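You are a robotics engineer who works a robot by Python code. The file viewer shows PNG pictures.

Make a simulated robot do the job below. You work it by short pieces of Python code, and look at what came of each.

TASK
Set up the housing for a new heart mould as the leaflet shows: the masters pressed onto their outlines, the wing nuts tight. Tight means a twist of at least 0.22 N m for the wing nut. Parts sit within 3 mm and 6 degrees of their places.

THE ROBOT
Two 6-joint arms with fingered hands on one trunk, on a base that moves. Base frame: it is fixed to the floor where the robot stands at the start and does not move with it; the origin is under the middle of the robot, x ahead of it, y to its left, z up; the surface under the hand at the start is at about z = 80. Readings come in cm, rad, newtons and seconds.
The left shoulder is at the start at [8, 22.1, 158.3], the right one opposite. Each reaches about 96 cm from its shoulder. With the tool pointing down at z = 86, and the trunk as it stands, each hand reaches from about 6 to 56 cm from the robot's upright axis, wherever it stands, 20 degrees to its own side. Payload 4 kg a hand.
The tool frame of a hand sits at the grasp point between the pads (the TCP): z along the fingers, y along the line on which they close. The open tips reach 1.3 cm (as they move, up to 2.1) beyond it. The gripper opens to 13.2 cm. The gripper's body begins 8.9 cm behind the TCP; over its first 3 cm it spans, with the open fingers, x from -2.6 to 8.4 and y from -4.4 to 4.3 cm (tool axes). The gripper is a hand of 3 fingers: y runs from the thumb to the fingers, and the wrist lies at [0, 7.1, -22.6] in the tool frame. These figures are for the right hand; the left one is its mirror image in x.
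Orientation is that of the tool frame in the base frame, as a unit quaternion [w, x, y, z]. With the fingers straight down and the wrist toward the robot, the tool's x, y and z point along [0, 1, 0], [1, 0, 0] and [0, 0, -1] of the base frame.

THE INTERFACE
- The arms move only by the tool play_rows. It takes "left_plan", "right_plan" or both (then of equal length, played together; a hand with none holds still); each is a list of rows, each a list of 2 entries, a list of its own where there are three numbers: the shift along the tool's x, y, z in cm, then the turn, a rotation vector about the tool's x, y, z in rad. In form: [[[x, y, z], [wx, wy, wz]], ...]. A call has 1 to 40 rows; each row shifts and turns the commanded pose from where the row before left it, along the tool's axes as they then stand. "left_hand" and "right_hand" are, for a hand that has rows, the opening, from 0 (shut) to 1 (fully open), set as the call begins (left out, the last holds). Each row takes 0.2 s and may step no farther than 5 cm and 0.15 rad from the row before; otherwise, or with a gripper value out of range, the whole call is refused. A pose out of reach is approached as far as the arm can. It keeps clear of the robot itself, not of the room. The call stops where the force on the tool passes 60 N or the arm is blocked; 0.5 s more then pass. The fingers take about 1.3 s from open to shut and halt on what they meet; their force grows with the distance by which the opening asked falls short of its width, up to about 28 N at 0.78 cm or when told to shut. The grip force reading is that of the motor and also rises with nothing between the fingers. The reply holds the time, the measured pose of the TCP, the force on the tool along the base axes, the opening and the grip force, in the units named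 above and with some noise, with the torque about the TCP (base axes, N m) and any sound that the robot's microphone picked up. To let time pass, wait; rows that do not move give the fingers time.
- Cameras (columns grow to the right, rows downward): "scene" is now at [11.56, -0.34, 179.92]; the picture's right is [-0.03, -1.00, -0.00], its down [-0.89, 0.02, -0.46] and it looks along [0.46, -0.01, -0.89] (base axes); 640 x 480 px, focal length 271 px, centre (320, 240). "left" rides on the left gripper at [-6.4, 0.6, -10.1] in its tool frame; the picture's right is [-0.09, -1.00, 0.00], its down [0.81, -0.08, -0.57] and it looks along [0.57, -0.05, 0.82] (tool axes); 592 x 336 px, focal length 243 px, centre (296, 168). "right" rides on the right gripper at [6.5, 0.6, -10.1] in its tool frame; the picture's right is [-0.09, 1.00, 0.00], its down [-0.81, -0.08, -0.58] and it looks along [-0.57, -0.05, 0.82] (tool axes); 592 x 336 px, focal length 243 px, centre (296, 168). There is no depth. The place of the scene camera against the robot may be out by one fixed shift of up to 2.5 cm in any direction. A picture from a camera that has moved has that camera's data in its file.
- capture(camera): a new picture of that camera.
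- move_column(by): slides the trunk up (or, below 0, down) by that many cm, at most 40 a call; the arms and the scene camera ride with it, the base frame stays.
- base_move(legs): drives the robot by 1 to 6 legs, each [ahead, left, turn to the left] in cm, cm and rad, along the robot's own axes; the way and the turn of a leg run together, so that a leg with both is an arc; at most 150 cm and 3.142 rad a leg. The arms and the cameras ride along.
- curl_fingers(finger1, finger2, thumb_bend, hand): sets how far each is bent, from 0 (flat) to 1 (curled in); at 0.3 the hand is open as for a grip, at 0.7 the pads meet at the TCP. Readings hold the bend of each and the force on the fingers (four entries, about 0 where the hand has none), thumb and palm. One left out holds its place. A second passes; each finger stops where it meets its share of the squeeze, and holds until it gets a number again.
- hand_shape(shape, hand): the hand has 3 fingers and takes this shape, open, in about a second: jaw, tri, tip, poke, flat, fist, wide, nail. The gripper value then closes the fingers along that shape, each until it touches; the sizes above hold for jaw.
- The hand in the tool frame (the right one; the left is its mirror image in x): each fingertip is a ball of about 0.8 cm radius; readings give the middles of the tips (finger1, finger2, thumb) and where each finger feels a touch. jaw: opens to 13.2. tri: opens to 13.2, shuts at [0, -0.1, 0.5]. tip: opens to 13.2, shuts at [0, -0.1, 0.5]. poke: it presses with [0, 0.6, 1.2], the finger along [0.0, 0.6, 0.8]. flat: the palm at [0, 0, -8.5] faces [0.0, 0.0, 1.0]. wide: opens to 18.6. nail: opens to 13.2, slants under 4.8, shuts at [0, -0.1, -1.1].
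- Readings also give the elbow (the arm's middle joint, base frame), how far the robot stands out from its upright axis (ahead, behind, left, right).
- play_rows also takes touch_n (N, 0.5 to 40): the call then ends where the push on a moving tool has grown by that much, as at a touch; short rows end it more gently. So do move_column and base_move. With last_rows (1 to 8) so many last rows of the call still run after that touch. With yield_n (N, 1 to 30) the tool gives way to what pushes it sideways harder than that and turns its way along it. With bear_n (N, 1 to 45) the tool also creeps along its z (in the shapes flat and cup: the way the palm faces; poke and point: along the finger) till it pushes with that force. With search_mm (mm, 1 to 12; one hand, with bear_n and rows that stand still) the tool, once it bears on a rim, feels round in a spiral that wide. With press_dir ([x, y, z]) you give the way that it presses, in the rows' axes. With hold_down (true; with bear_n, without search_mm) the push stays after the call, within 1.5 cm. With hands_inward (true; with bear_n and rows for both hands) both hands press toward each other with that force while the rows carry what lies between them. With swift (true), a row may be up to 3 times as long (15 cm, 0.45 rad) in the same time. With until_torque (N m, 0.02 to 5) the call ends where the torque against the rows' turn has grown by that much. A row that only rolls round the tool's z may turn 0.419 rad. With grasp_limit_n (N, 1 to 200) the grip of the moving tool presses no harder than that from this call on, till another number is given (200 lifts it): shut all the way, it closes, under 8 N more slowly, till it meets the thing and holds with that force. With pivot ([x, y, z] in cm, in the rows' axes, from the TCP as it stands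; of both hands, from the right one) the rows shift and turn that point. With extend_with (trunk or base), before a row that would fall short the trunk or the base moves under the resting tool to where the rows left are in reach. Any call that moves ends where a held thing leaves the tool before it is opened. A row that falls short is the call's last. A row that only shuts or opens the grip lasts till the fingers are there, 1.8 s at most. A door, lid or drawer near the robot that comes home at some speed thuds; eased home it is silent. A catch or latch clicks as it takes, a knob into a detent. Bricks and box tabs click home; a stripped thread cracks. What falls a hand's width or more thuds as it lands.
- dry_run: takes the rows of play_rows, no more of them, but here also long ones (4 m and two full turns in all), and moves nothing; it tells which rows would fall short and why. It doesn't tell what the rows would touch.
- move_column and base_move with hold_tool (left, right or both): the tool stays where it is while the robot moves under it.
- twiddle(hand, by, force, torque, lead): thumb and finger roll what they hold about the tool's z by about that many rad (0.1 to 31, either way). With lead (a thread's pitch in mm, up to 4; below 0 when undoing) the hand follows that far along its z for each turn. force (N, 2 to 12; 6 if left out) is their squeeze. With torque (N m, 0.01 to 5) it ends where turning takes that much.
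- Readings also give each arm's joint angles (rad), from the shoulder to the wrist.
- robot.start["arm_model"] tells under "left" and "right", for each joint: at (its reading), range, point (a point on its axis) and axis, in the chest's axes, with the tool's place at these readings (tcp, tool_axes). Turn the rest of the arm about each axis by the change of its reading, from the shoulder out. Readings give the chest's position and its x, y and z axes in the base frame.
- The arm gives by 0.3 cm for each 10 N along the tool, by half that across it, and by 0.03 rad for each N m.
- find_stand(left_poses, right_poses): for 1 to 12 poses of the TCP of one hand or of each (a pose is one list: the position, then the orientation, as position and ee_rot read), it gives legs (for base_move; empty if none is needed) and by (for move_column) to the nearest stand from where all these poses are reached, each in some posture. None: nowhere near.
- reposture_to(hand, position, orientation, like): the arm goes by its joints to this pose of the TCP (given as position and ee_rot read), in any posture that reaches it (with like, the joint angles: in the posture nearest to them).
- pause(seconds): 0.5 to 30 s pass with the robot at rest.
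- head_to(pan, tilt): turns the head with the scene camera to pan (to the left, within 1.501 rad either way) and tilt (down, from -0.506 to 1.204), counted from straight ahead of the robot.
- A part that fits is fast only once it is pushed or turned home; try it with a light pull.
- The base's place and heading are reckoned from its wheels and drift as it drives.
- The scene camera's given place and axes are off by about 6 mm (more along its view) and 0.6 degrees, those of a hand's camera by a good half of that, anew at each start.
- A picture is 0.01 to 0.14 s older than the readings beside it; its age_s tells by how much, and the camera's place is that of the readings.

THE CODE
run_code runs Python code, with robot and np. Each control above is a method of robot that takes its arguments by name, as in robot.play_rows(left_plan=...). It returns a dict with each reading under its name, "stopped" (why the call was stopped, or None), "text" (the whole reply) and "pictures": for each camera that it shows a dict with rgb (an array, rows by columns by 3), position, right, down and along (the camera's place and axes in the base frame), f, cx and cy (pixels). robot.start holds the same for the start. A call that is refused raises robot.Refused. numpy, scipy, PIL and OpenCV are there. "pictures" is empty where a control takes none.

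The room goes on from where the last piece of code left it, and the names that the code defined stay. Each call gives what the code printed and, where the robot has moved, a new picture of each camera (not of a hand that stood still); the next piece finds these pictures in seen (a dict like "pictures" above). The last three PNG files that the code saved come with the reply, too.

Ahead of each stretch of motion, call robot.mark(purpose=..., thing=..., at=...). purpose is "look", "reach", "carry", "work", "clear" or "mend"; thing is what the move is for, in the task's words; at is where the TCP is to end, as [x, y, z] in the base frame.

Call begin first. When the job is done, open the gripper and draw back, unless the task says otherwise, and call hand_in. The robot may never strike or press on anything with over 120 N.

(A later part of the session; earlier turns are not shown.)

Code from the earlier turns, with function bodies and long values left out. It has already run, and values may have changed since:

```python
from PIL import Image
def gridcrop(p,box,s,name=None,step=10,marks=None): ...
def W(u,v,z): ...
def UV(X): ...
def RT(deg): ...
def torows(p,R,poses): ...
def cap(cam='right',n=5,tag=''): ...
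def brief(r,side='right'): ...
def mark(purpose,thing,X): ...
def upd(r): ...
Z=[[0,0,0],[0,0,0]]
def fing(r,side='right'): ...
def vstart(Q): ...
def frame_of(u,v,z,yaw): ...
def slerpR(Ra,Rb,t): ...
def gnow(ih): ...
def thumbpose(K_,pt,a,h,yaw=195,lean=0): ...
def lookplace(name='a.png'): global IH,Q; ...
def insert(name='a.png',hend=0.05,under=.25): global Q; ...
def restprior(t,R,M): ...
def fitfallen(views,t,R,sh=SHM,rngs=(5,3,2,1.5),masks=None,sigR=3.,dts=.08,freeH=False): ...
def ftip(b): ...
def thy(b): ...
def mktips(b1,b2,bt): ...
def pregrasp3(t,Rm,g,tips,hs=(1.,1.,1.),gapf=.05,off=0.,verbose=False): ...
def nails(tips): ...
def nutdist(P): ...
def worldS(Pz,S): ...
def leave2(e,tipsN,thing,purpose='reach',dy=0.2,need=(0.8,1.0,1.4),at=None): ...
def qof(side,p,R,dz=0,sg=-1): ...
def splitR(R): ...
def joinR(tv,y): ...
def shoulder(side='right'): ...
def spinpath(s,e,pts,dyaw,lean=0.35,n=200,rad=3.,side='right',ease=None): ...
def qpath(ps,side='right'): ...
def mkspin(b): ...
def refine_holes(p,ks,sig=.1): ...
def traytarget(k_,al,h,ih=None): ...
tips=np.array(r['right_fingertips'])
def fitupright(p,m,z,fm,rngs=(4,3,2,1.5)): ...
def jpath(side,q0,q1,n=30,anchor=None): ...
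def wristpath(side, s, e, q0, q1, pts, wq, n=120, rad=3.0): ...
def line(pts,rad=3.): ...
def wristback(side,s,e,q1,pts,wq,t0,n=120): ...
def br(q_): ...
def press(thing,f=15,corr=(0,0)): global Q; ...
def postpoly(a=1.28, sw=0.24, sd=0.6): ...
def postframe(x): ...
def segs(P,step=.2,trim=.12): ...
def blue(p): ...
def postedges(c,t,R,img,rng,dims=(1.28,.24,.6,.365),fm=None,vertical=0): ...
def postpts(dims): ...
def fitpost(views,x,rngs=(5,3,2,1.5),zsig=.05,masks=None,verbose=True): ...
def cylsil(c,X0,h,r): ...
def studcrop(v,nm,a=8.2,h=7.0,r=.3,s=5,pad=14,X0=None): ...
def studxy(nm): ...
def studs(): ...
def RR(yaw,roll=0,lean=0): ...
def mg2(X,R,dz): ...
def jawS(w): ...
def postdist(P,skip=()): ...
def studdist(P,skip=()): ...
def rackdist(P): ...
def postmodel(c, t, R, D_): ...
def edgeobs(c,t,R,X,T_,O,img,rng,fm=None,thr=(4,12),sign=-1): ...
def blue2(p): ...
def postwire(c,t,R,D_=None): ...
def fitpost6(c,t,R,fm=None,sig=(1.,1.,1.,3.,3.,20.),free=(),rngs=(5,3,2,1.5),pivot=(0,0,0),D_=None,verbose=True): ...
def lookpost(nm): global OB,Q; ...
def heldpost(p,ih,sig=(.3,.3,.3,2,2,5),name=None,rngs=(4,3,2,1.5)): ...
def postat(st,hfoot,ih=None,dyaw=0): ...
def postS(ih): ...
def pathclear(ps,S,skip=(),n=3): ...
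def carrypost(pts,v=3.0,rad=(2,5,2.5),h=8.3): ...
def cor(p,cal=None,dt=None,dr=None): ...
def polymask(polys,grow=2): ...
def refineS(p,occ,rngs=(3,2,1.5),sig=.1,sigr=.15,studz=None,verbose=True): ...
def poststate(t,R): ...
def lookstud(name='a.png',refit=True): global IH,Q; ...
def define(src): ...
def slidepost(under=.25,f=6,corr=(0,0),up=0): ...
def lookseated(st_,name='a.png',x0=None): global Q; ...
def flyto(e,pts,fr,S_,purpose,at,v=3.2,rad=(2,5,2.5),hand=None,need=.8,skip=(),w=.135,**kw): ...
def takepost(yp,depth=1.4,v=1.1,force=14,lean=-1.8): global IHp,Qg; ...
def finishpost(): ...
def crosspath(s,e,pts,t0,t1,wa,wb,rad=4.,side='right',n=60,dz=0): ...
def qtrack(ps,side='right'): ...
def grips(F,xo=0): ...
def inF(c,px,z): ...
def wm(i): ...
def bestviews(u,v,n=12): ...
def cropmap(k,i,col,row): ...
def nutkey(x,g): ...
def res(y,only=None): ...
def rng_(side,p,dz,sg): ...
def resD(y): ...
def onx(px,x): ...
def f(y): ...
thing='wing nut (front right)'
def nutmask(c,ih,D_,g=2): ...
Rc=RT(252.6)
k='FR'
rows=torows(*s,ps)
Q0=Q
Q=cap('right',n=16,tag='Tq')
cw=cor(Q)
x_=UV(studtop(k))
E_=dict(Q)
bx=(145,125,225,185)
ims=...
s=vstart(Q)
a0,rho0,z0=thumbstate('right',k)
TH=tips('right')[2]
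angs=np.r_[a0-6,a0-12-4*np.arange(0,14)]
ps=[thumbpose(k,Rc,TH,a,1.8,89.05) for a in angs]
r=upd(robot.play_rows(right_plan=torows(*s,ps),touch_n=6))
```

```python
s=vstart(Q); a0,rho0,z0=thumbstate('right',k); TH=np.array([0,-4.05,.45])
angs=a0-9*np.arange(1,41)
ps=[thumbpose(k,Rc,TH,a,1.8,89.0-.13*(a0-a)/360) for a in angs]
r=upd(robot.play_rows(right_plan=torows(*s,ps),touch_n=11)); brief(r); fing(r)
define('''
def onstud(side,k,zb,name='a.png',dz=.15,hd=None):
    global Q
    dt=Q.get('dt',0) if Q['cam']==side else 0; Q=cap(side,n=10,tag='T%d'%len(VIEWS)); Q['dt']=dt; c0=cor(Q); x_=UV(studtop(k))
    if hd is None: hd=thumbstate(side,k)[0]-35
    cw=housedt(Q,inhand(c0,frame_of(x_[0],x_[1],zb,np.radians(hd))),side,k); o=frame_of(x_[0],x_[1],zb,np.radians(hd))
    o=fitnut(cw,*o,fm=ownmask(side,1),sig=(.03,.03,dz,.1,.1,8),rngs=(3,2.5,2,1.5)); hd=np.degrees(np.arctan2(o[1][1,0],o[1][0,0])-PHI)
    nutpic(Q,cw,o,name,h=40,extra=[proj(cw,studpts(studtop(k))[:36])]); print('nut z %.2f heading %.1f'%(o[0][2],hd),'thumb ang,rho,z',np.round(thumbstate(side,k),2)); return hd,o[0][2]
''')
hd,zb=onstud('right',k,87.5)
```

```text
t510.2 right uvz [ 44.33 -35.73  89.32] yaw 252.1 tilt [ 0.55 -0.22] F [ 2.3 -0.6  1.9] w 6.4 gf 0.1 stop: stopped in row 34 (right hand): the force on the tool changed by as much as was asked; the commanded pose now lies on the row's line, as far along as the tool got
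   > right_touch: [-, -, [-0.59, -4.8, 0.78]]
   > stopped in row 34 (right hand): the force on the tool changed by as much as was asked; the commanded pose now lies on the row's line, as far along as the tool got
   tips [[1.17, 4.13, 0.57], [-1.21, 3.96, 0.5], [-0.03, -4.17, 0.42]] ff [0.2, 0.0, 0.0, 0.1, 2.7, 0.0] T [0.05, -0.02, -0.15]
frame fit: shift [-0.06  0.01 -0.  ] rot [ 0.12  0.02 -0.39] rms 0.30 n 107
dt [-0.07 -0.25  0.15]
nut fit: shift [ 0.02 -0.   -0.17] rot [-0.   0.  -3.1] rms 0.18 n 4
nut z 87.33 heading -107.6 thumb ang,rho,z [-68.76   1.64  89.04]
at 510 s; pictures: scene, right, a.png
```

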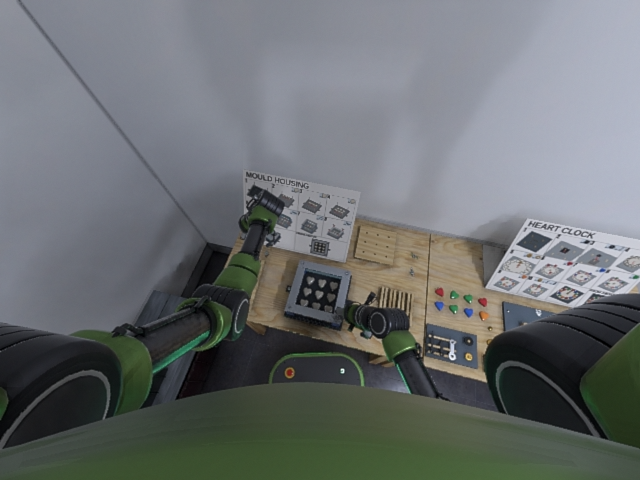

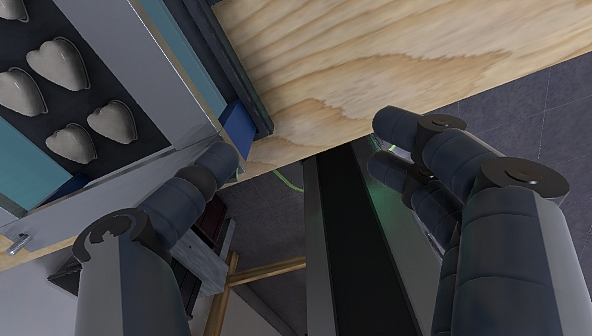

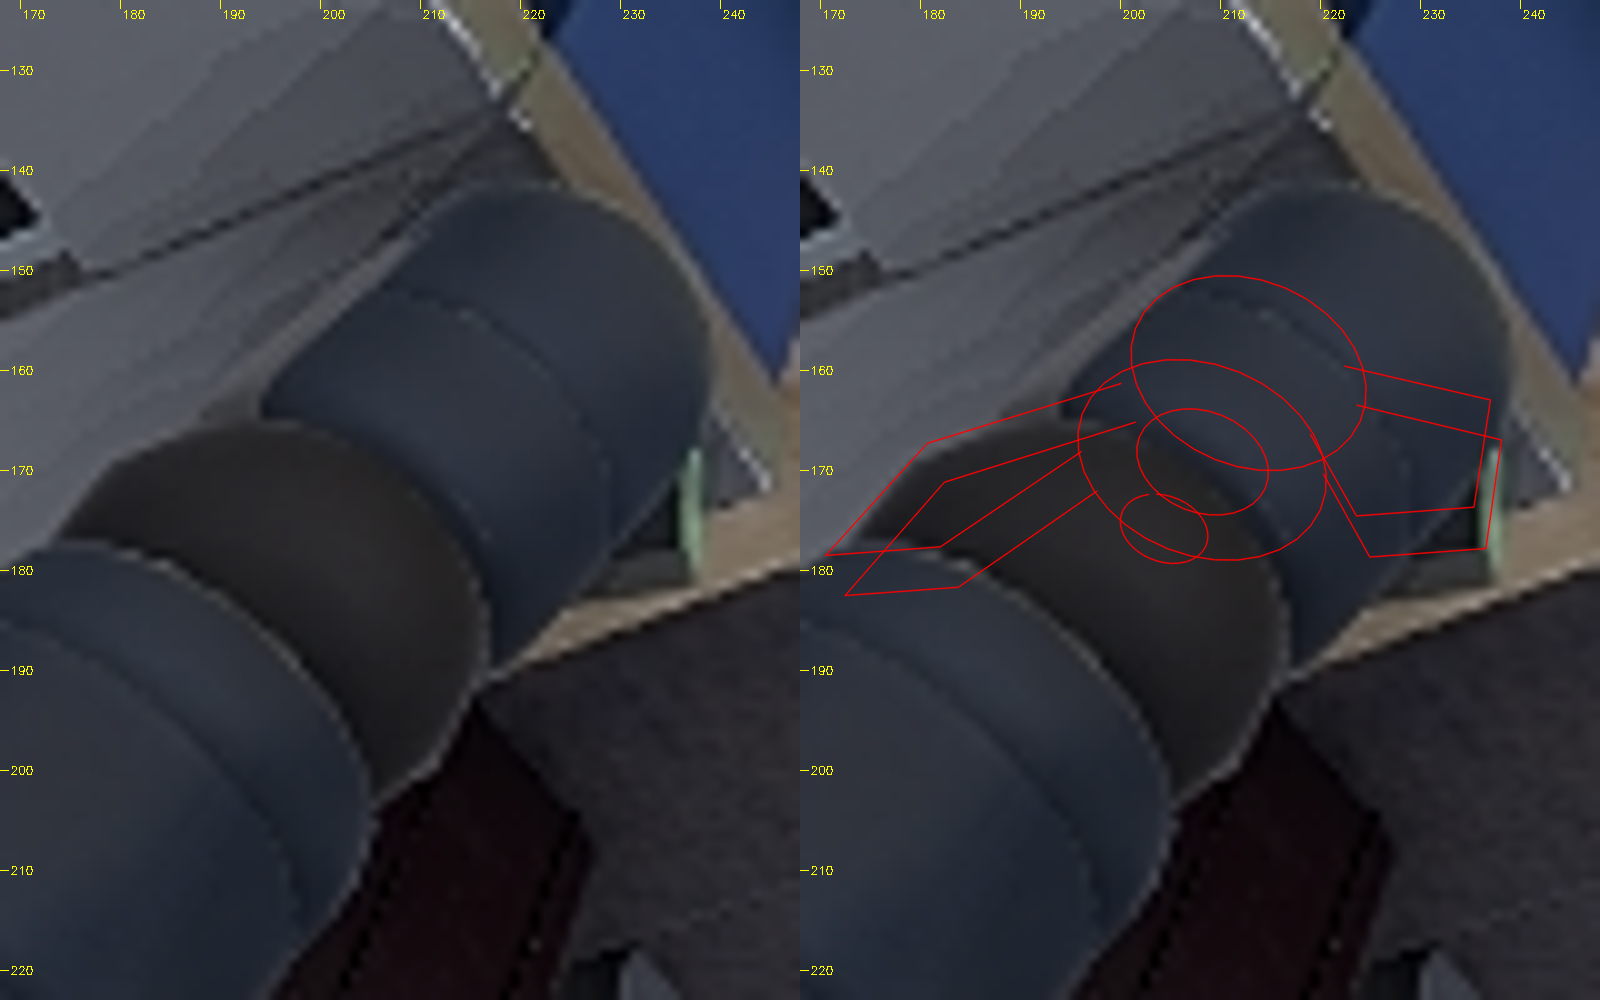

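```python
define('''
def twist(side,k,r):
    """torque on the nut about the stud (clockwise +) from the mean force and the touch point"""
    c_=cor(Q); F=np.array(r.get(side+'_mean force',r[side+'_contact_force'])); tc=r.get(side+'_touch')
    if tc is None or not isinstance(tc[2],(list,tuple)): print('no touch, F',UV(F).round(1)); return 0
    X=c_['t']+c_['R']@np.array(tc[2]); d_=X-studtop(k); T=(d_[0]*F[1]-d_[1]*F[0])/100; Xb=c_['t']+c_['R']@tips(side)[2]-studtop(k); Tb=(Xb[0]*F[1]-Xb[1]*F[0])/100
    print('F',UV(F).round(1),'contact r %.2f ang %.0f z %.2f'%(np.hypot(*d_[:2]),np.degrees(np.arctan2(*UV(d_)[1::-1])),X[2]),'twist %.3f (ball %.3f)'%(T,Tb)); return T
''')
s=vstart(Q); a0,rho0,z0=thumbstate('right',k)
angs=a0-3.5*np.arange(1,12)
ps=[thumbpose(k,Rc,TH,a,1.92,89.0) for a in angs]
r=upd(robot.play_rows(right_plan=torows(*s,ps)+[Z]*3,touch_n=13)); brief(r); fing(r)
hd,zb=onstud('right',k,87.5); twist('right',k,r); print([k_ for k_ in r if 'mean' in k_ or 'touch' in k_], r.get('right_touch'))
```

```text
t513.4 right uvz [ 43.23 -36.02  89.31] yaw 252.7 tilt [-0.44  0.29] F [ 2.4 -2.  -0.7] w 6.39 gf 0.0 stop: None
   > left_mean force: [-0.37, 0.19, -0.02]
   > right_mean force: [3.19, -0.79, 0.61]
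   > right_touch: [-, -, [-0.6, -4.89, -0.08]]
   tips [[1.17, 4.13, 0.57], [-1.21, 3.96, 0.5], [-0.03, -4.17, 0.42]] ff [0.0, 0.0, 0.0, 0.0, 2.8, 0.0] T [0.02, 0.01, -0.17]
frame fit: shift [-0.05  0.05  0.08] rot [ 0.09 -0.02 -0.36] rms 0.26 n 97
dt [-0.06 -0.3   0.06]
nut fit: shift [0.02 0.01 0.14] rot [-0.   0.  -1.9] rms 0.50 n 55
nut z 87.64 heading -143.9 thumb ang,rho,z [-106.23    1.92   88.96]
F [ 2.9 -1.6  0.6] contact r 1.31 ang -131 z 89.47 twist 0.042 (ball 0.062)
['left_mean force', 'right_mean force', 'right_touch'] [None, None, [-0.6, -4.89, -0.08]]
at 513 s; pictures: scene, right, a.png
```

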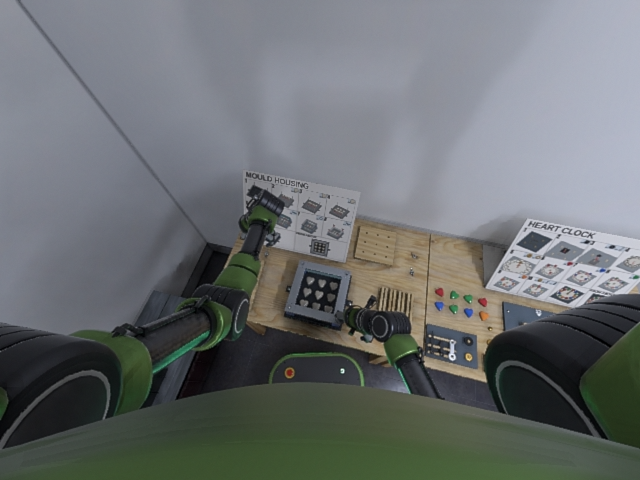

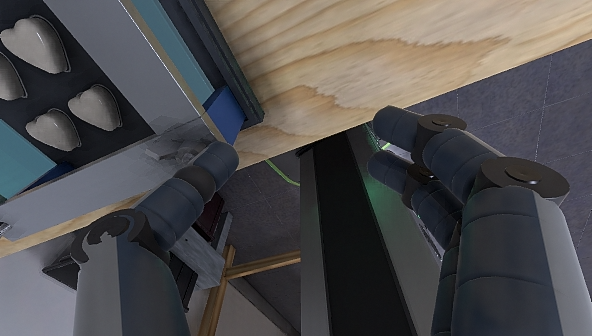

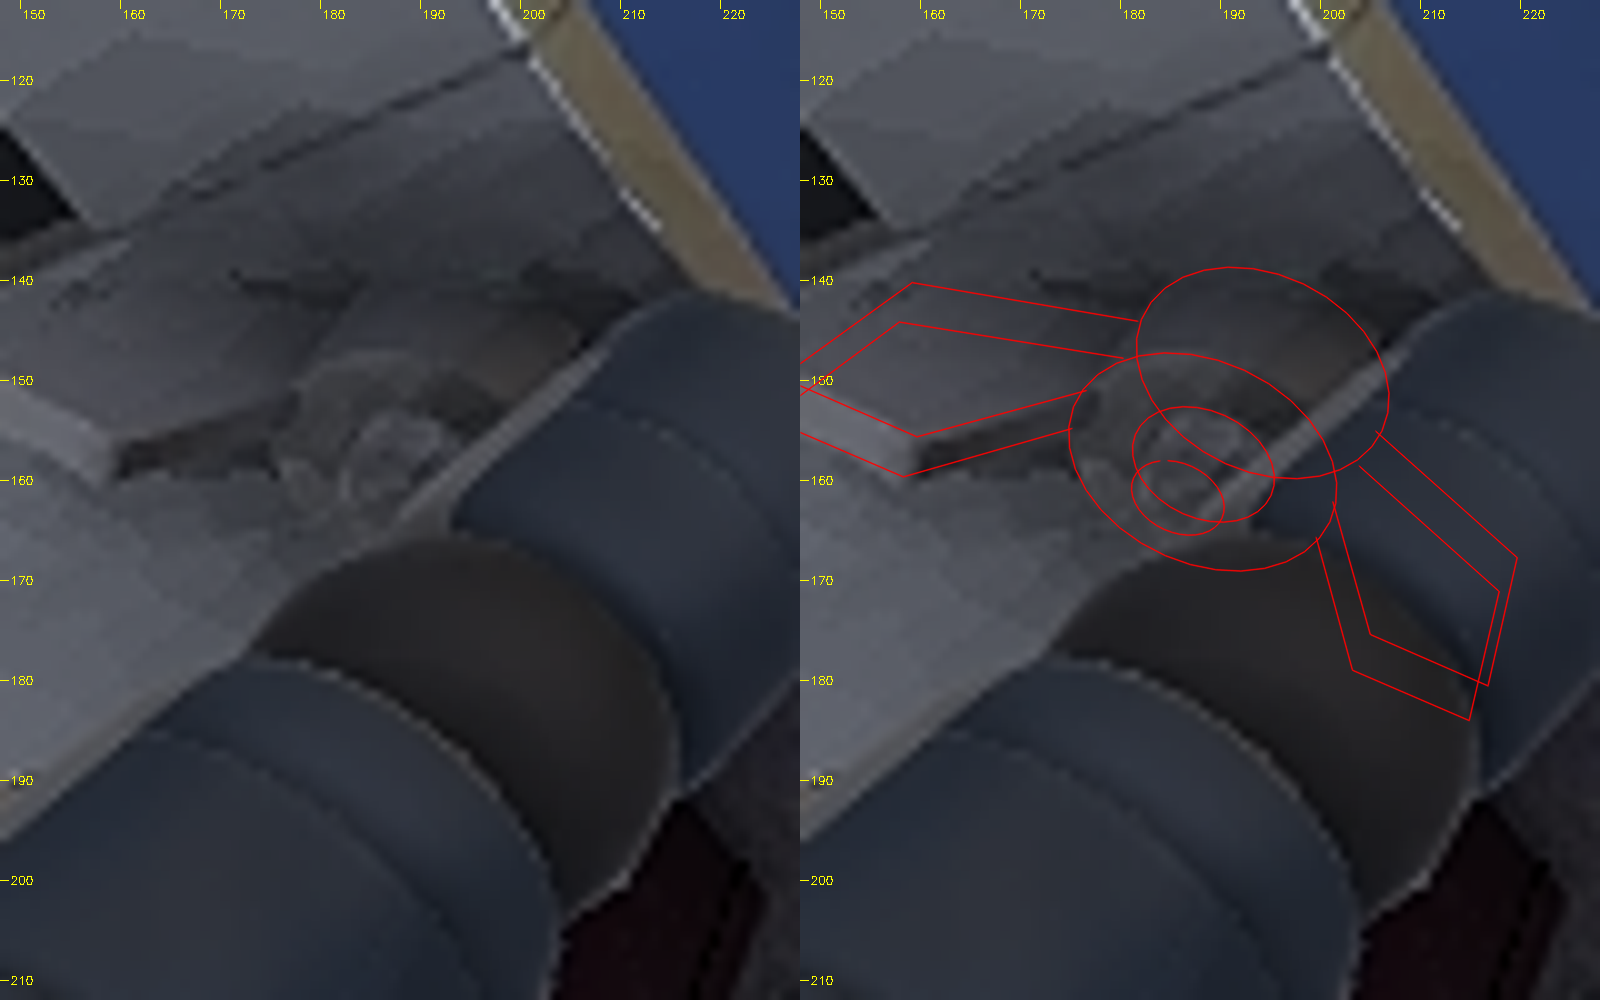

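```python
define('''
def spin(side,k,R,turns,z0,z1,step=12,rho=1.83,touch=11,still_=0):
    s=vstart(Q); a0=thumbstate(side,k)[0]; th=np.array([0,-4.1-.14,.44]); n=int(round(turns*360/step)); angs=a0-step*np.arange(1,n+1)
    ps=[thumbpose(k,R,th,a,rho,z0+(z1-z0)*(i+1)/n) for i,a in enumerate(angs)]; kw=dict(touch_n=touch) if touch else {}
    r=upd(robot.play_rows(**{side+'_plan':torows(*s,ps)+[Z]*still_},**kw)); brief(r,side); fing(r,side); print('   angles',round(a0),round(angs[-1])); return r
''')
r=spin('right',k,Rc,1.2,88.95,88.85,step=12,still_=3)
hd,zb=onstud('right',k,87.5); twist('right',k,r)
```

```text
t521.4 right uvz [ 41.76 -34.26  89.26] yaw 253.1 tilt [ 0.02 -0.1 ] F [-1.6 -2.5  0.4] w 6.49 gf 0.0 stop: None
   > left_mean force: [0.13, 0.08, 0.3]
   > right_mean force: [0.11, -2.52, 0.53]
   > right_touch: [-, -, [0.39, -5.12, 0.09]]
   tips [[1.17, 4.13, 0.57], [-1.21, 3.96, 0.5], [0.04, -4.22, 0.4]] ff [0.0, 0.0, 0.0, 0.0, 1.9, 0.0] T [0.01, 0.03, 0.03]
   angles -106 -538
frame fit: shift [ 0.14 -0.11  0.21] rot [ 0.03  0.1  -0.19] rms 0.34 n 68
dt [-0.22 -0.17 -0.14]
nut fit: shift [-0.01  0.01  0.14] rot [ 0.   0.  -1.2] rms 0.67 n 75
nut z 87.64 heading 145.5 thumb ang,rho,z [178.28   2.11  88.71]
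F [-0.5 -2.5  0.5] contact r 1.72 ang 151 z 89.02 twist 0.042 (ball 0.052)
at 521 s; pictures: scene, right, a.png
```

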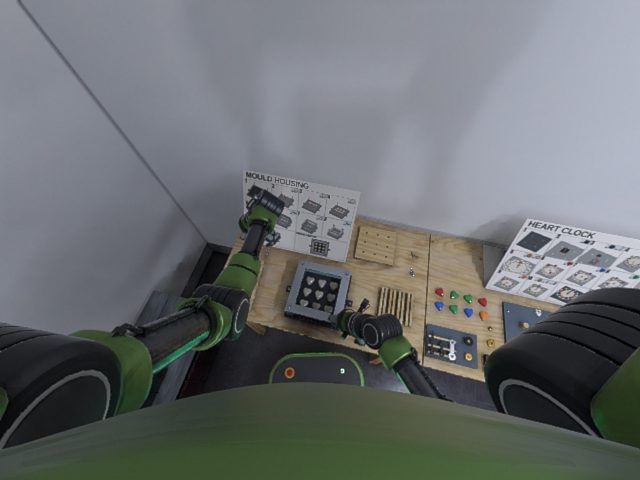

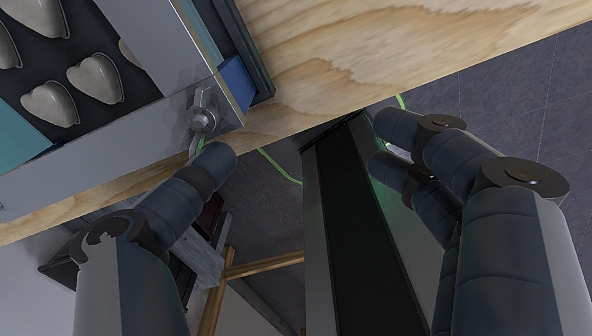

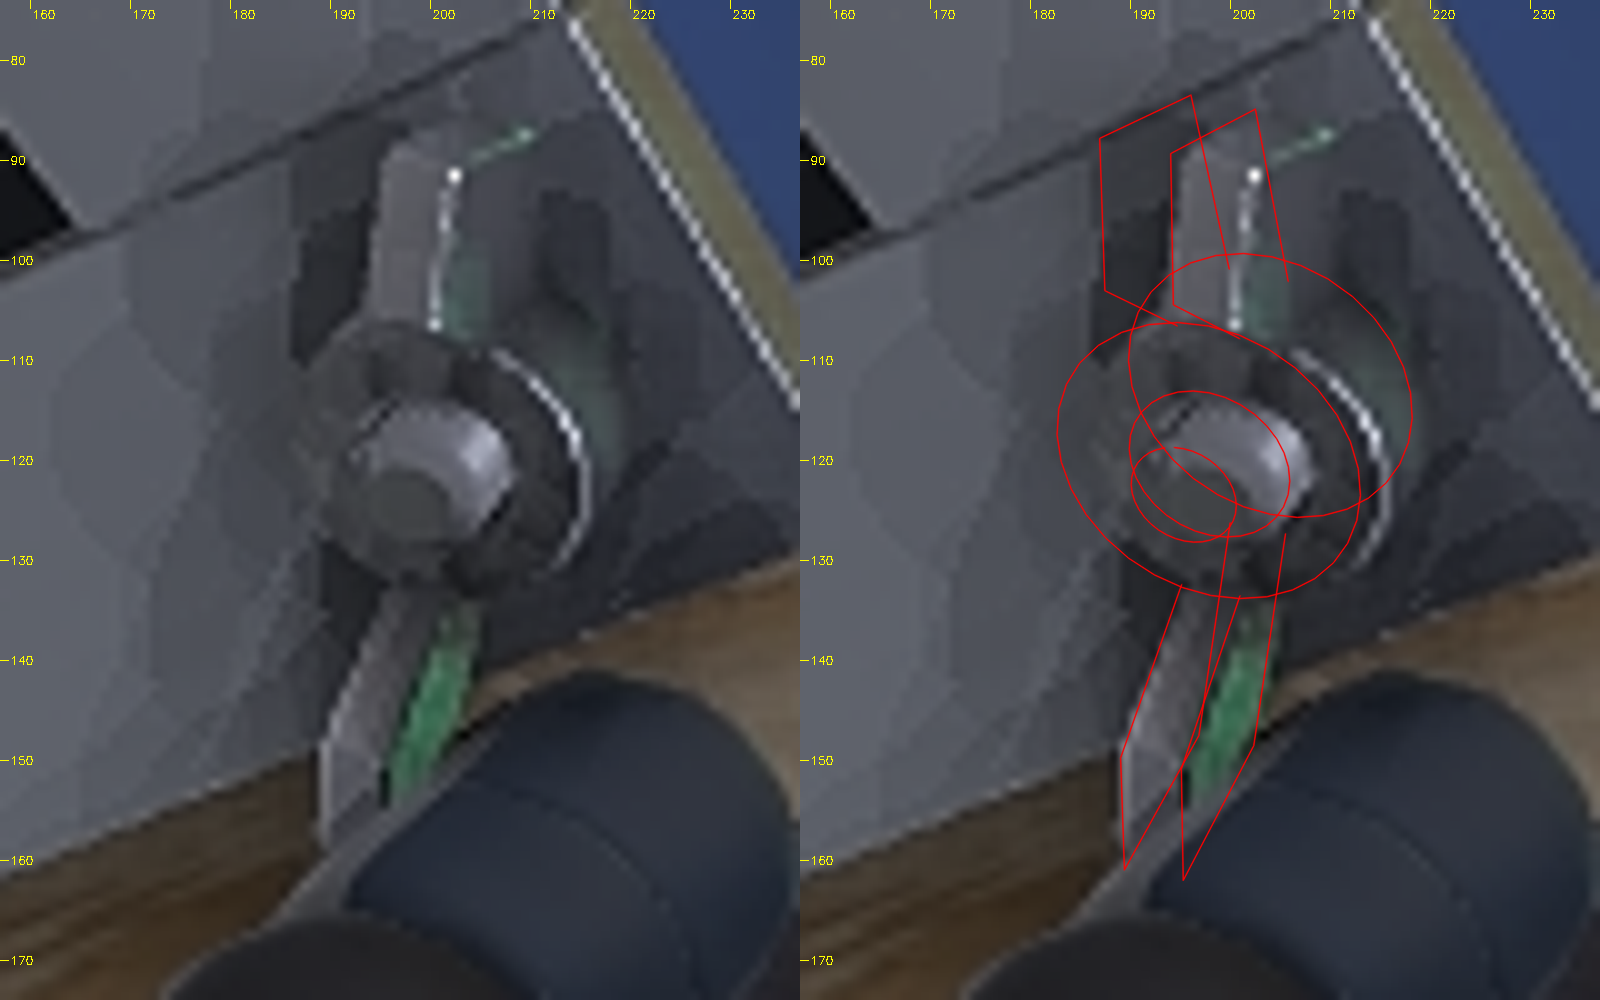

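```python
define('''
def housedt(Q,ih,side,k=None,D_=None,sz=.3):
    cw=cor(Q); fm=ownmask(side,3)
    if ih is not None: fm=np.maximum(fm,nutmask(intool(Q,side),ih,D_ or ND,2))
    F=fitframe6(cw,*FT,fm=fm,sig=(.5,.5,sz,.15,.15,.3),rngs=(5,3.5,2.5,1.5),pivot=FT[1].T@(cw['t']-FT[0]))
    X=cw['t'] if k is None else studtop(k)
    Xs=F[0]+F[1]@(FT[1].T@(X-FT[0])); Q['dt']=Q.get('dt',0)-(Xs-X); print('dt',UV(Q['dt']).round(2)); return cor(Q)
def onstud(side,k,zb,name='a.png',dz=.05,hd=None,new=True):
    global Q
    if new: dt=Q.get('dt',0) if Q['cam']==side else 0; Q=cap(side,n=10,tag='T%d'%len(VIEWS)); Q['dt']=dt
    c0=cor(Q); x_=UV(studtop(k))
    if hd is None: hd=thumbstate(side,k)[0]-37
    cw=housedt(Q,inhand(c0,frame_of(x_[0],x_[1],zb,np.radians(hd))),side,k,sz=.015); o=frame_of(x_[0],x_[1],zb,np.radians(hd))
    o=fitnut(cw,*o,fm=ownmask(side,1),sig=(.05,.05,dz,.1,.1,8),rngs=(3,2.5,2,1.5)); hd=np.degrees(np.arctan2(o[1][1,0],o[1][0,0])-PHI)
    nutpic(Q,cw,o,name,h=40,extra=[proj(cw,studpts(studtop(k))[:36])]); print('nut z %.2f heading %.1f'%(o[0][2],hd),'thumb ang,rho,z',np.round(thumbstate(side,k),2)); return hd,o[0][2]
''')
Q['dt']=W(-.08,-.27,.12); hd,zb=onstud('right',k,87.48,new=False,hd=138,name='b.png')
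r=spin('right',k,Rc,1.05,88.9,88.85,step=10.5,still_=3)
hd,zb=onstud('right',k,87.45); twist('right',k,r)
```

```text
frame fit: shift [0.03 0.02 0.  ] rot [ 0.03  0.04 -0.19] rms 0.40 n 69
dt [-0.12 -0.28  0.12]
nut fit: shift [0.04 0.05 0.04] rot [-0.  -0.   1.5] rms 0.54 n 76
nut z 87.52 heading 139.5 thumb ang,rho,z [-178.74    2.02   88.97]
t529.5 right uvz [ 41.83 -34.04  89.24] yaw 252.5 tilt [-0.17 -0.04] F [-1.7 -6.6  1.8] w 6.37 gf 0.0 stop: None
   > left_mean force: [0.05, 0.31, 0.15]
   > right_mean force: [-0.26, -7.15, 1.85]
   > right_touch: [-, -, [0.38, -5.02, 0.05]]
   tips [[1.17, 4.13, 0.57], [-1.21, 3.96, 0.5], [0.0, -4.1, 0.46]] ff [0.1, 0.0, 0.0, 0.1, 6.4, 0.1] T [0.06, 0.03, -0.01]
   angles -179 -557
frame fit: shift [-0.01 -0.04  0.01] rot [ 0.27  0.   -0.4 ] rms 0.36 n 75
dt [-0.14 -0.22  0.09]
nut fit: shift [0.03 0.   0.04] rot [ 0.   0.  -0.6] rms 0.65 n 75
nut z 87.49 heading 140.6 thumb ang,rho,z [176.48   2.    88.87]
F [-2.1 -6.9  1.8] contact r 1.62 ang 147 z 89.28 twist 0.111 (ball 0.139)
at 530 s; pictures: scene, b.png, a.png
```

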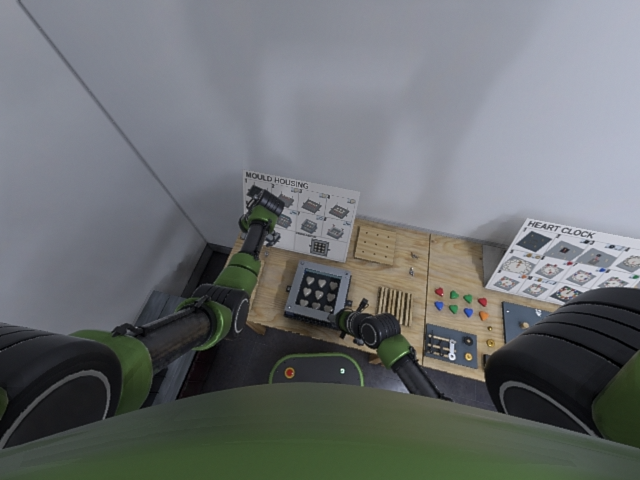

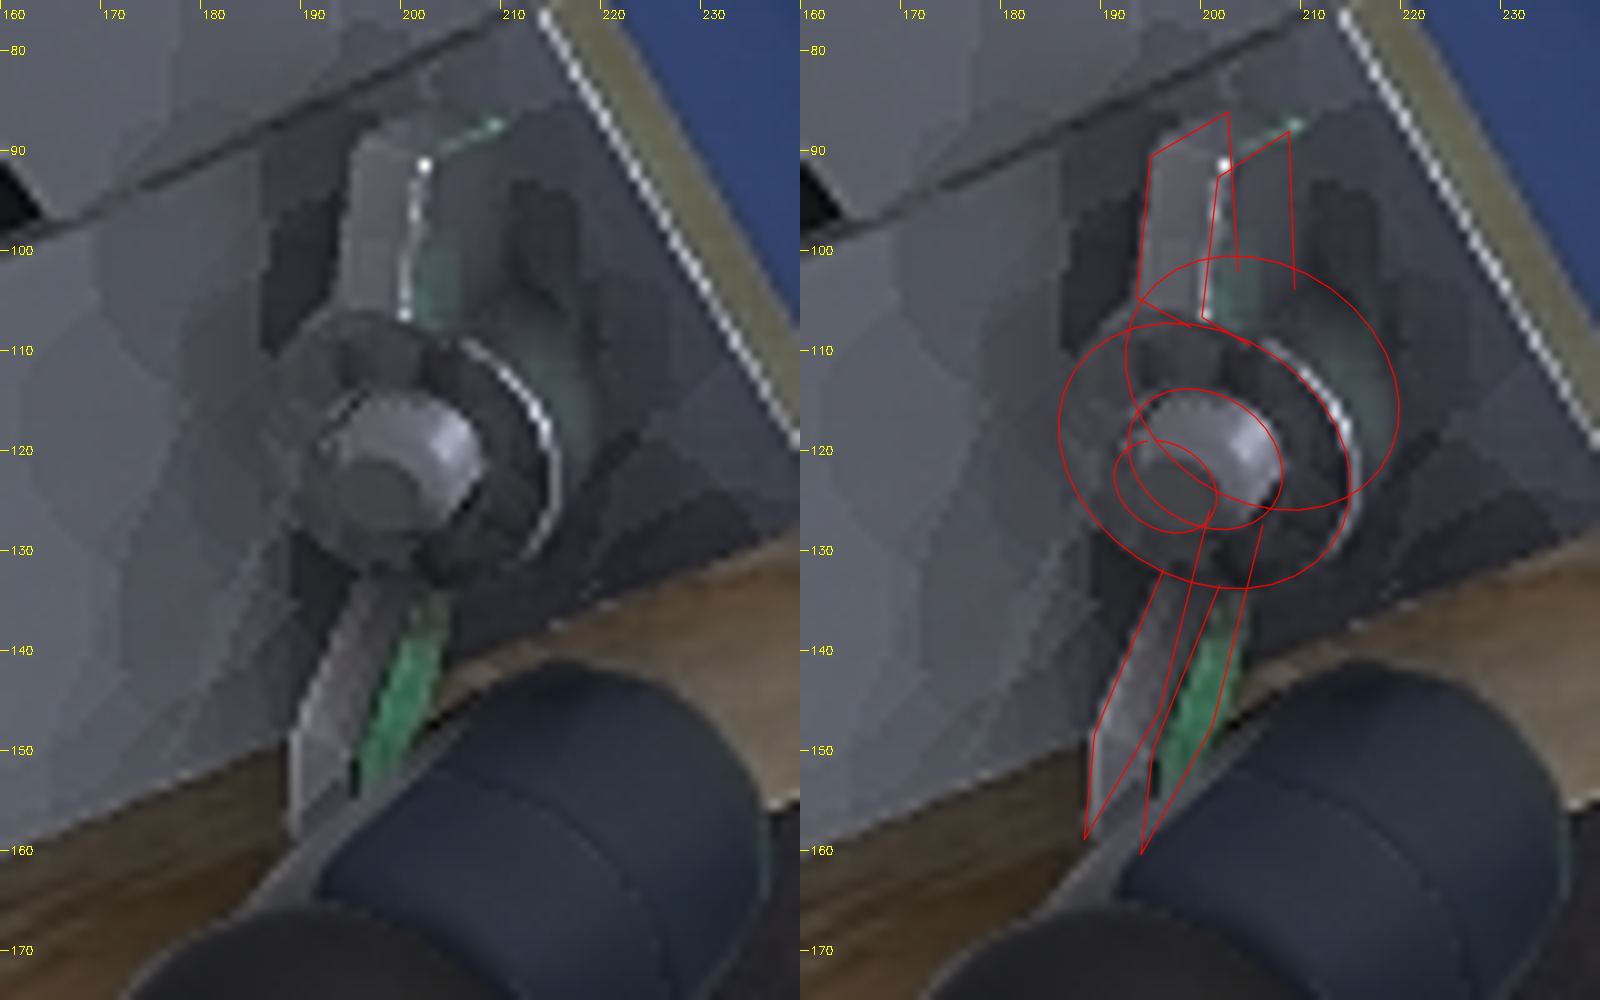

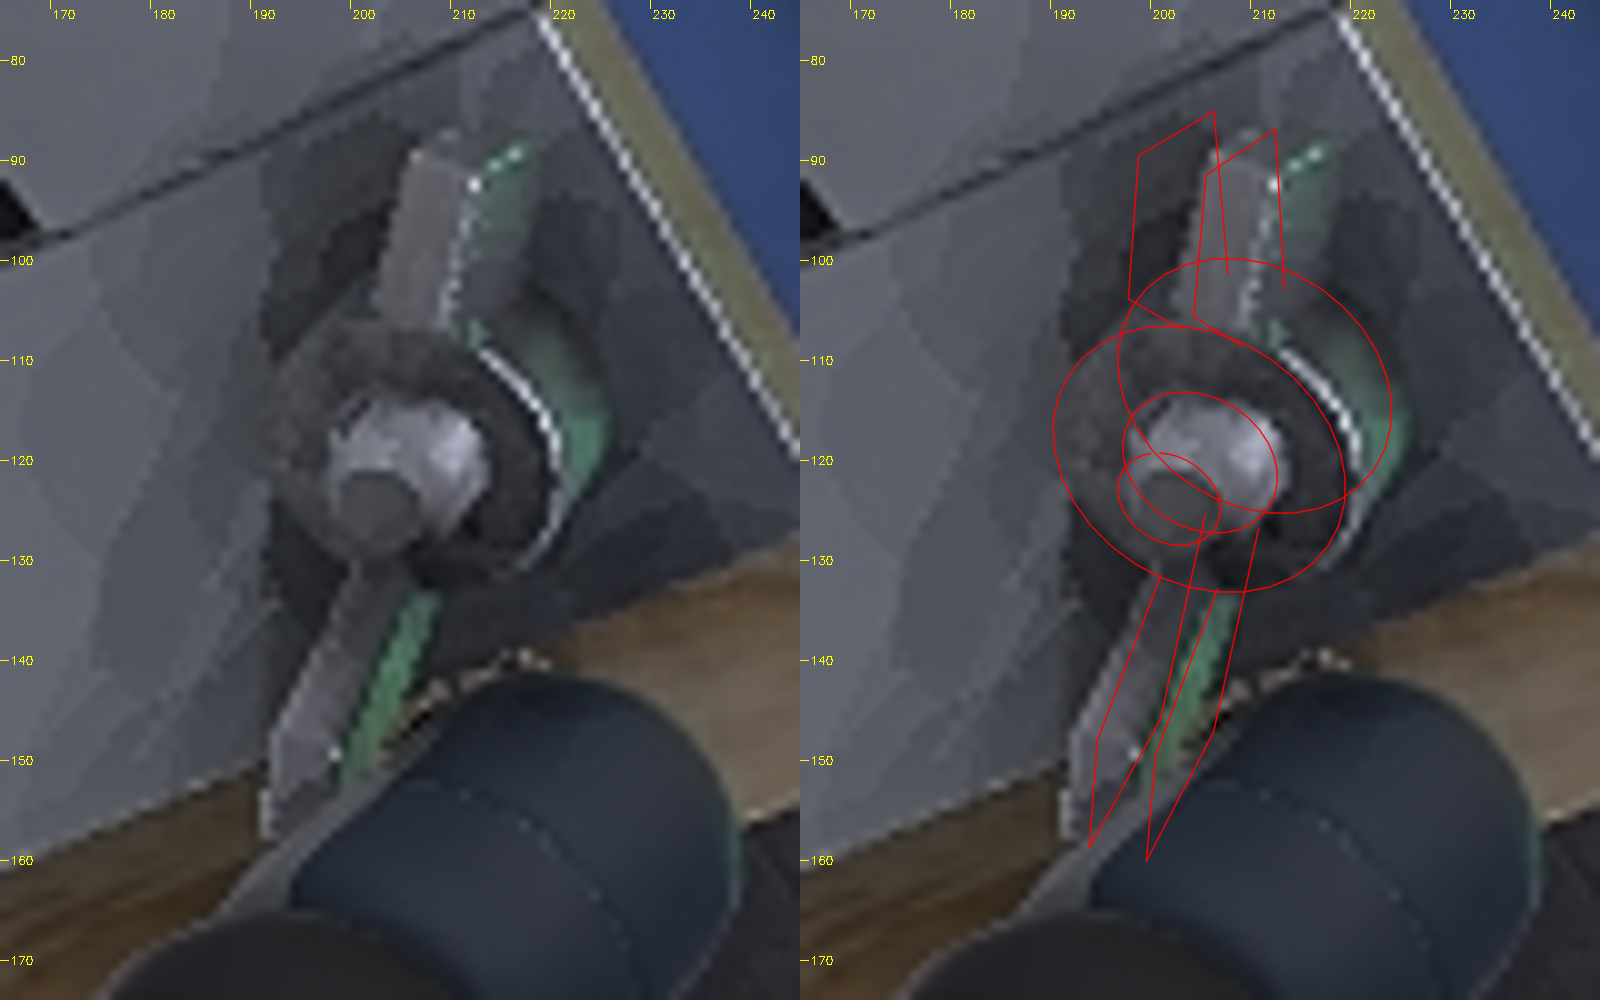

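```python
define('''
def push(side,k,R,dang,z,rho=1.85,step=3,touch=12):
    s=vstart(Q); a0,r0,z0=thumbstate(side,k); th=tips(side)[2]; n=int(round(dang/step)); ps=[]
    for i in range(1,n+1): t=min(1,i/4); ps.append(thumbpose(k,s[1],th,a0-step*i,r0+(rho-r0)*t,z0+(z-z0)*t))
    r=upd(robot.play_rows(**{side+'_plan':torows(*s,ps)+[Z]*4},touch_n=touch)); brief(r,side); fing(r,side); print('   angles',round(a0),round(a0-step*n)); return r
''')
r=push('right',k,Rc,24,88.8,rho=1.85)
hd,zb=onstud('right',k,87.42,hd=thumbstate('right',k)[0]-42); twist('right',k,r)
```

```text
t532.3 right uvz [ 42.02 -33.35  89.11] yaw 252.8 tilt [-0.11 -0.24] F [-5.5 -6.8  2.2] w 6.47 gf 0.0 stop: None
   > left_mean force: [-0.03, 0.15, -0.25]
   > right_mean force: [-3.34, -8.45, 2.59]
   > right_touch: [-, -, [0.66, -4.9, 0.03]]
   tips [[1.17, 4.13, 0.57], [-1.21, 3.96, 0.5], [0.0, -4.1, 0.46]] ff [0.1, 0.1, 0.0, 0.0, 7.4, 0.1] T [0.09, 0.0, 0.08]
   angles 176 152
frame fit: shift [-0.02  0.04  0.  ] rot [ 0.16 -0.01 -0.29] rms 0.42 n 79
dt [-0.13 -0.24  0.08]
nut fit: shift [0.02 0.04 0.04] rot [ 0. -0.  1.] rms 0.49 n 63
nut z 87.46 heading 135.5 thumb ang,rho,z [156.31   1.98  88.71]
F [-5.4 -7.3  2.6] contact r 1.66 ang 125 z 89.14 twist 0.143 (ball 0.176)
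at 532 s; pictures: scene, right, a.png
```

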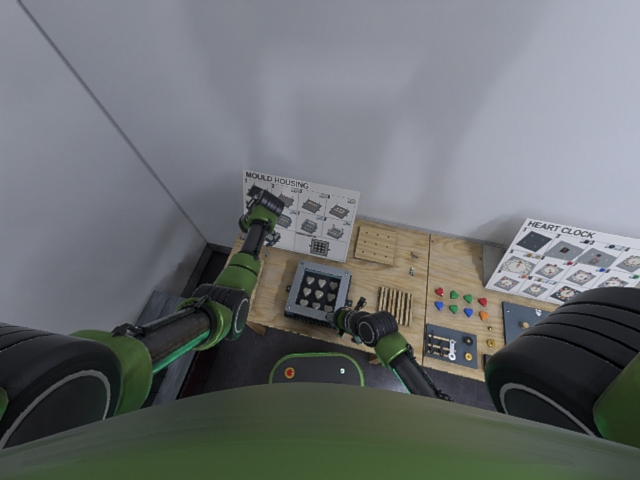

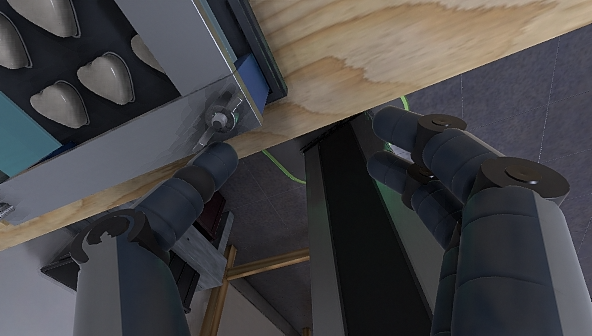

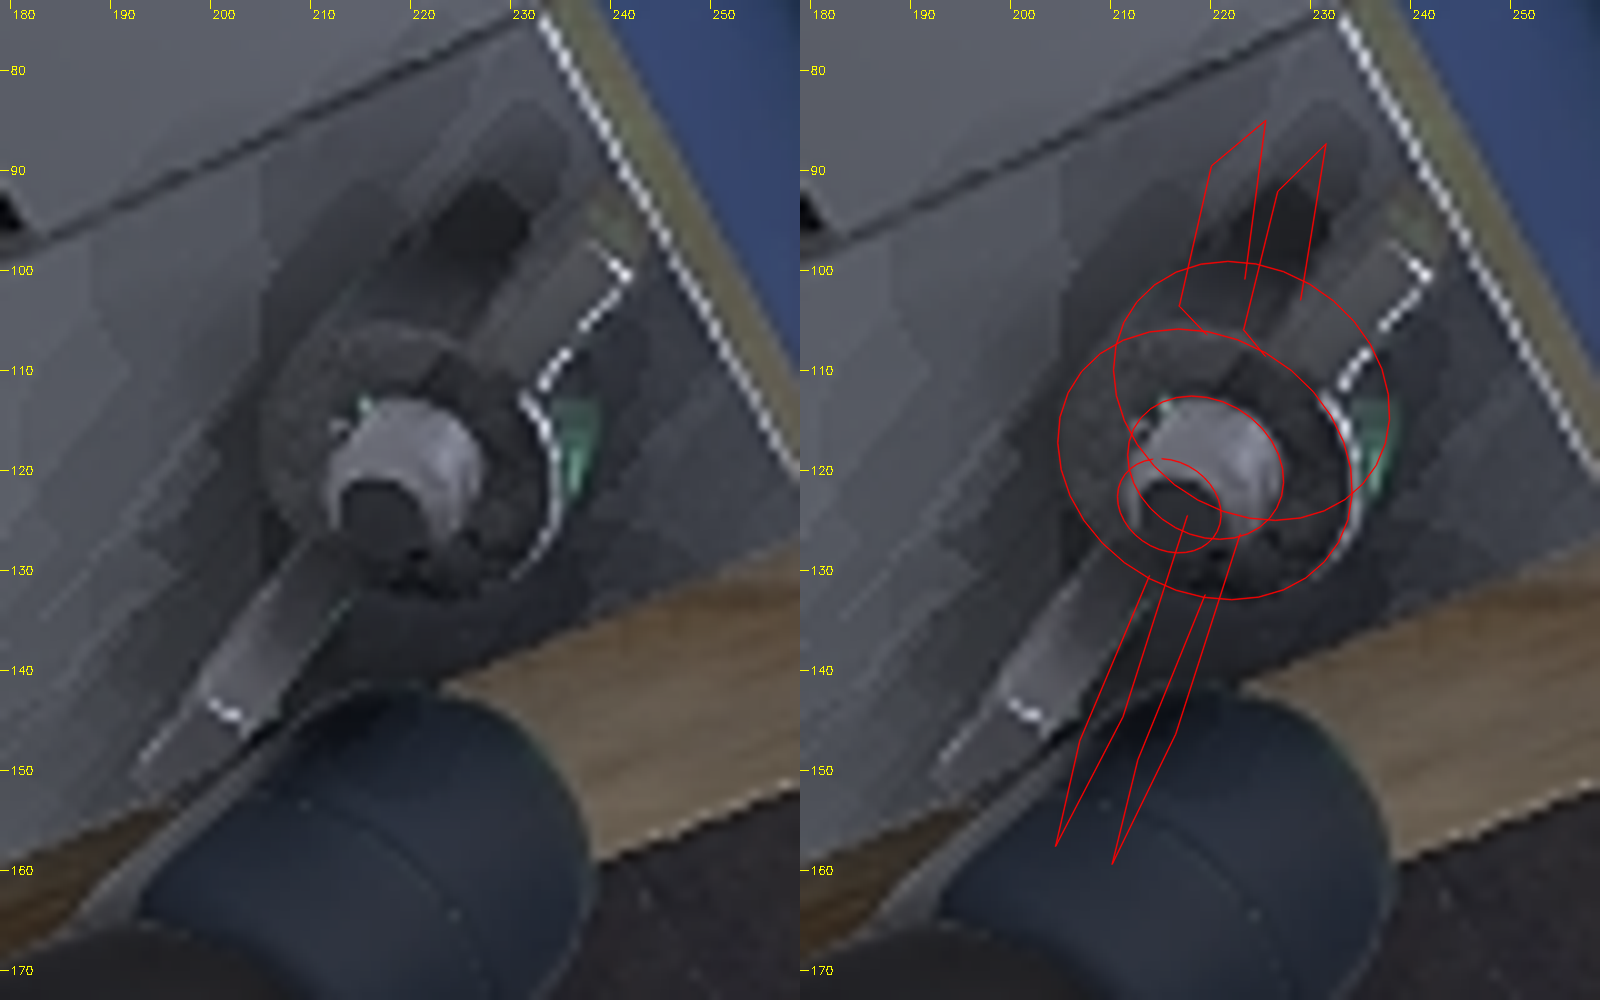

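```python
r=push('right',k,Rc,52,88.72,rho=1.72,step=4,touch=16)
hd,zb=onstud('right',k,87.42); twist('right',k,r)
```

```text
t535.8 right uvz [ 43.75 -31.99  89.2 ] yaw 252.6 tilt [-0.02 -0.15] F [-1.4  3.4  0.5] w 6.52 gf 0.0 stop: None
   > left_mean force: [0.1, -0.19, -0.02]
   > right_mean force: [-1.98, 3.47, -0.55]
   > right_touch: [-, -, [0.1, -3.47, 0.3]]
   tips [[1.17, 4.13, 0.57], [-1.21, 3.96, 0.5], [0.0, -4.16, 0.38]] ff [0.1, 0.0, 0.1, 0.1, 3.9, 0.0] T [-0.02, 0.03, 0.08]
   angles 156 104
frame fit: shift [-0.03 -0.04  0.  ] rot [ 0.24 -0.09 -0.47] rms 0.38 n 97
dt [-0.12 -0.19  0.07]
nut fit: shift [-0.09  0.04  0.02] rot [-0.  -0.  -6.2] rms 0.60 n 75
nut z 87.44 heading 48.2 thumb ang,rho,z [91.04  2.27 88.88]
F [-1.   3.9 -0.6] contact r 1.59 ang 96 z 88.96 twist 0.011 (ball 0.022)
at 536 s; pictures: scene, right, a.png
```

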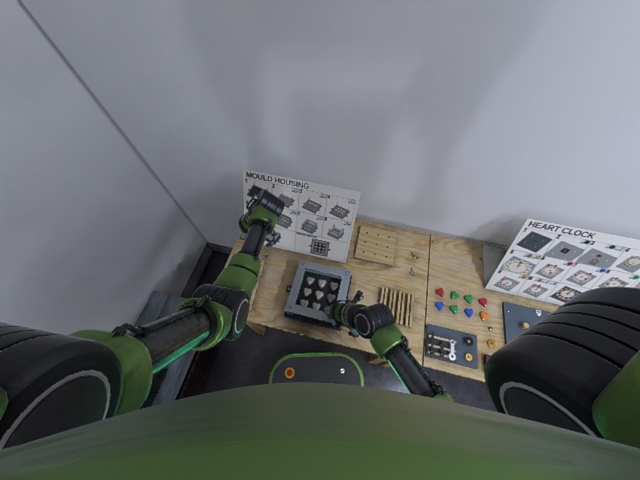

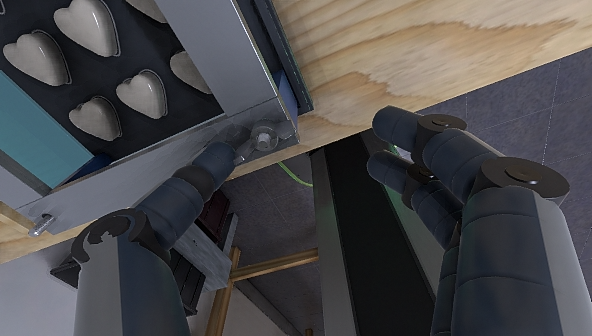

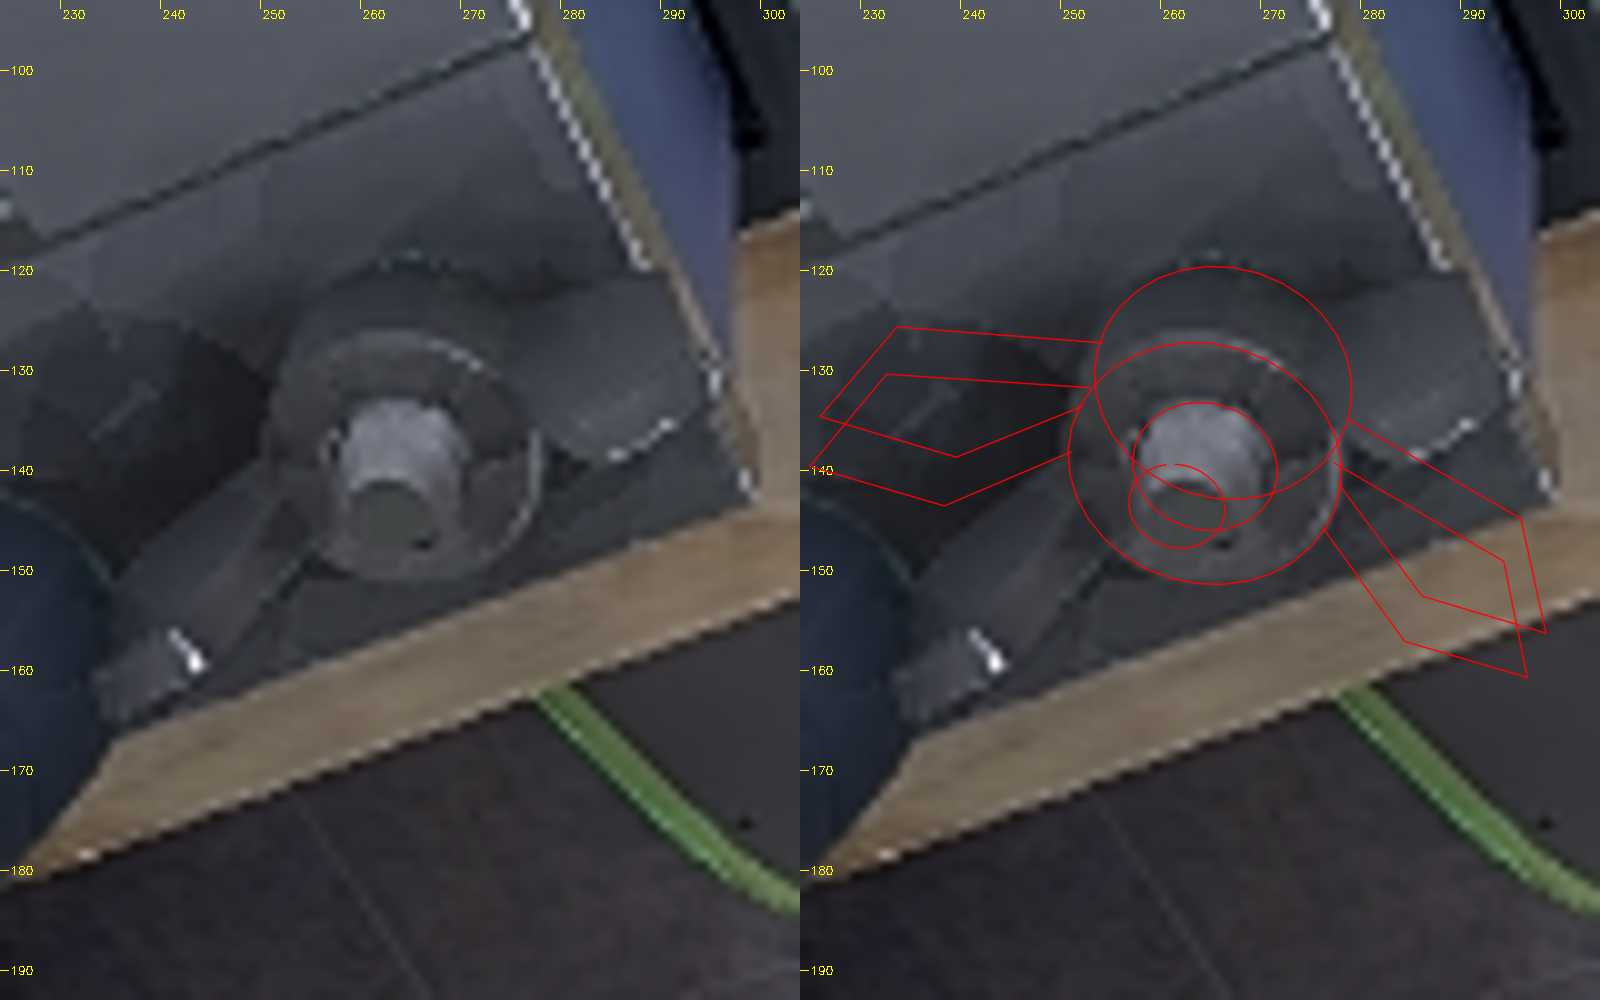

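```python
s=vstart(Q); F=np.array(r['right_mean force']); s=(s[0]-F*[1,1,0]/16,s[1]); th=np.array([0,-4.08,.44])
ps=[thumbpose(k,s[1],th,a,rho,88.72) for a,rho in ((91,2.5),(97,2.85),(112,2.85),(128,2.55),(139,2.1),(144,1.75),(144,1.62))]
mark('mend',thing,ps[-1][0])
r=upd(robot.play_rows(right_plan=torows(*s,ps),touch_n=9)); brief(r); fing(r)
hd,zb=onstud('right',k,87.42,hd=98)
```

```text
t537.8 right uvz [ 42.49 -33.11  89.06] yaw 252.6 tilt [ 0.01 -0.07] F [-0.8  1.4 -0.1] w 6.44 gf 0.0 stop: None
   > right_touch: [-, -, [0.79, -4.58, 0.0]]
   tips [[1.17, 4.13, 0.57], [-1.21, 3.96, 0.5], [0.05, -4.1, 0.43]] ff [0.0, 0.1, 0.1, 0.0, 1.5, 0.0] T [0.02, -0.05, 0.06]
frame fit: shift [ 0.04 -0.01 -0.01] rot [ 0.09 -0.02 -0.33] rms 0.32 n 84
dt [-0.18 -0.17  0.07]
nut fit: shift [-0.02  0.03  0.06] rot [-0.  -0.  -0.5] rms 0.49 n 81
nut z 87.48 heading 97.5 thumb ang,rho,z [140.45   1.72  88.7 ]
at 538 s; pictures: scene, right, a.png
```

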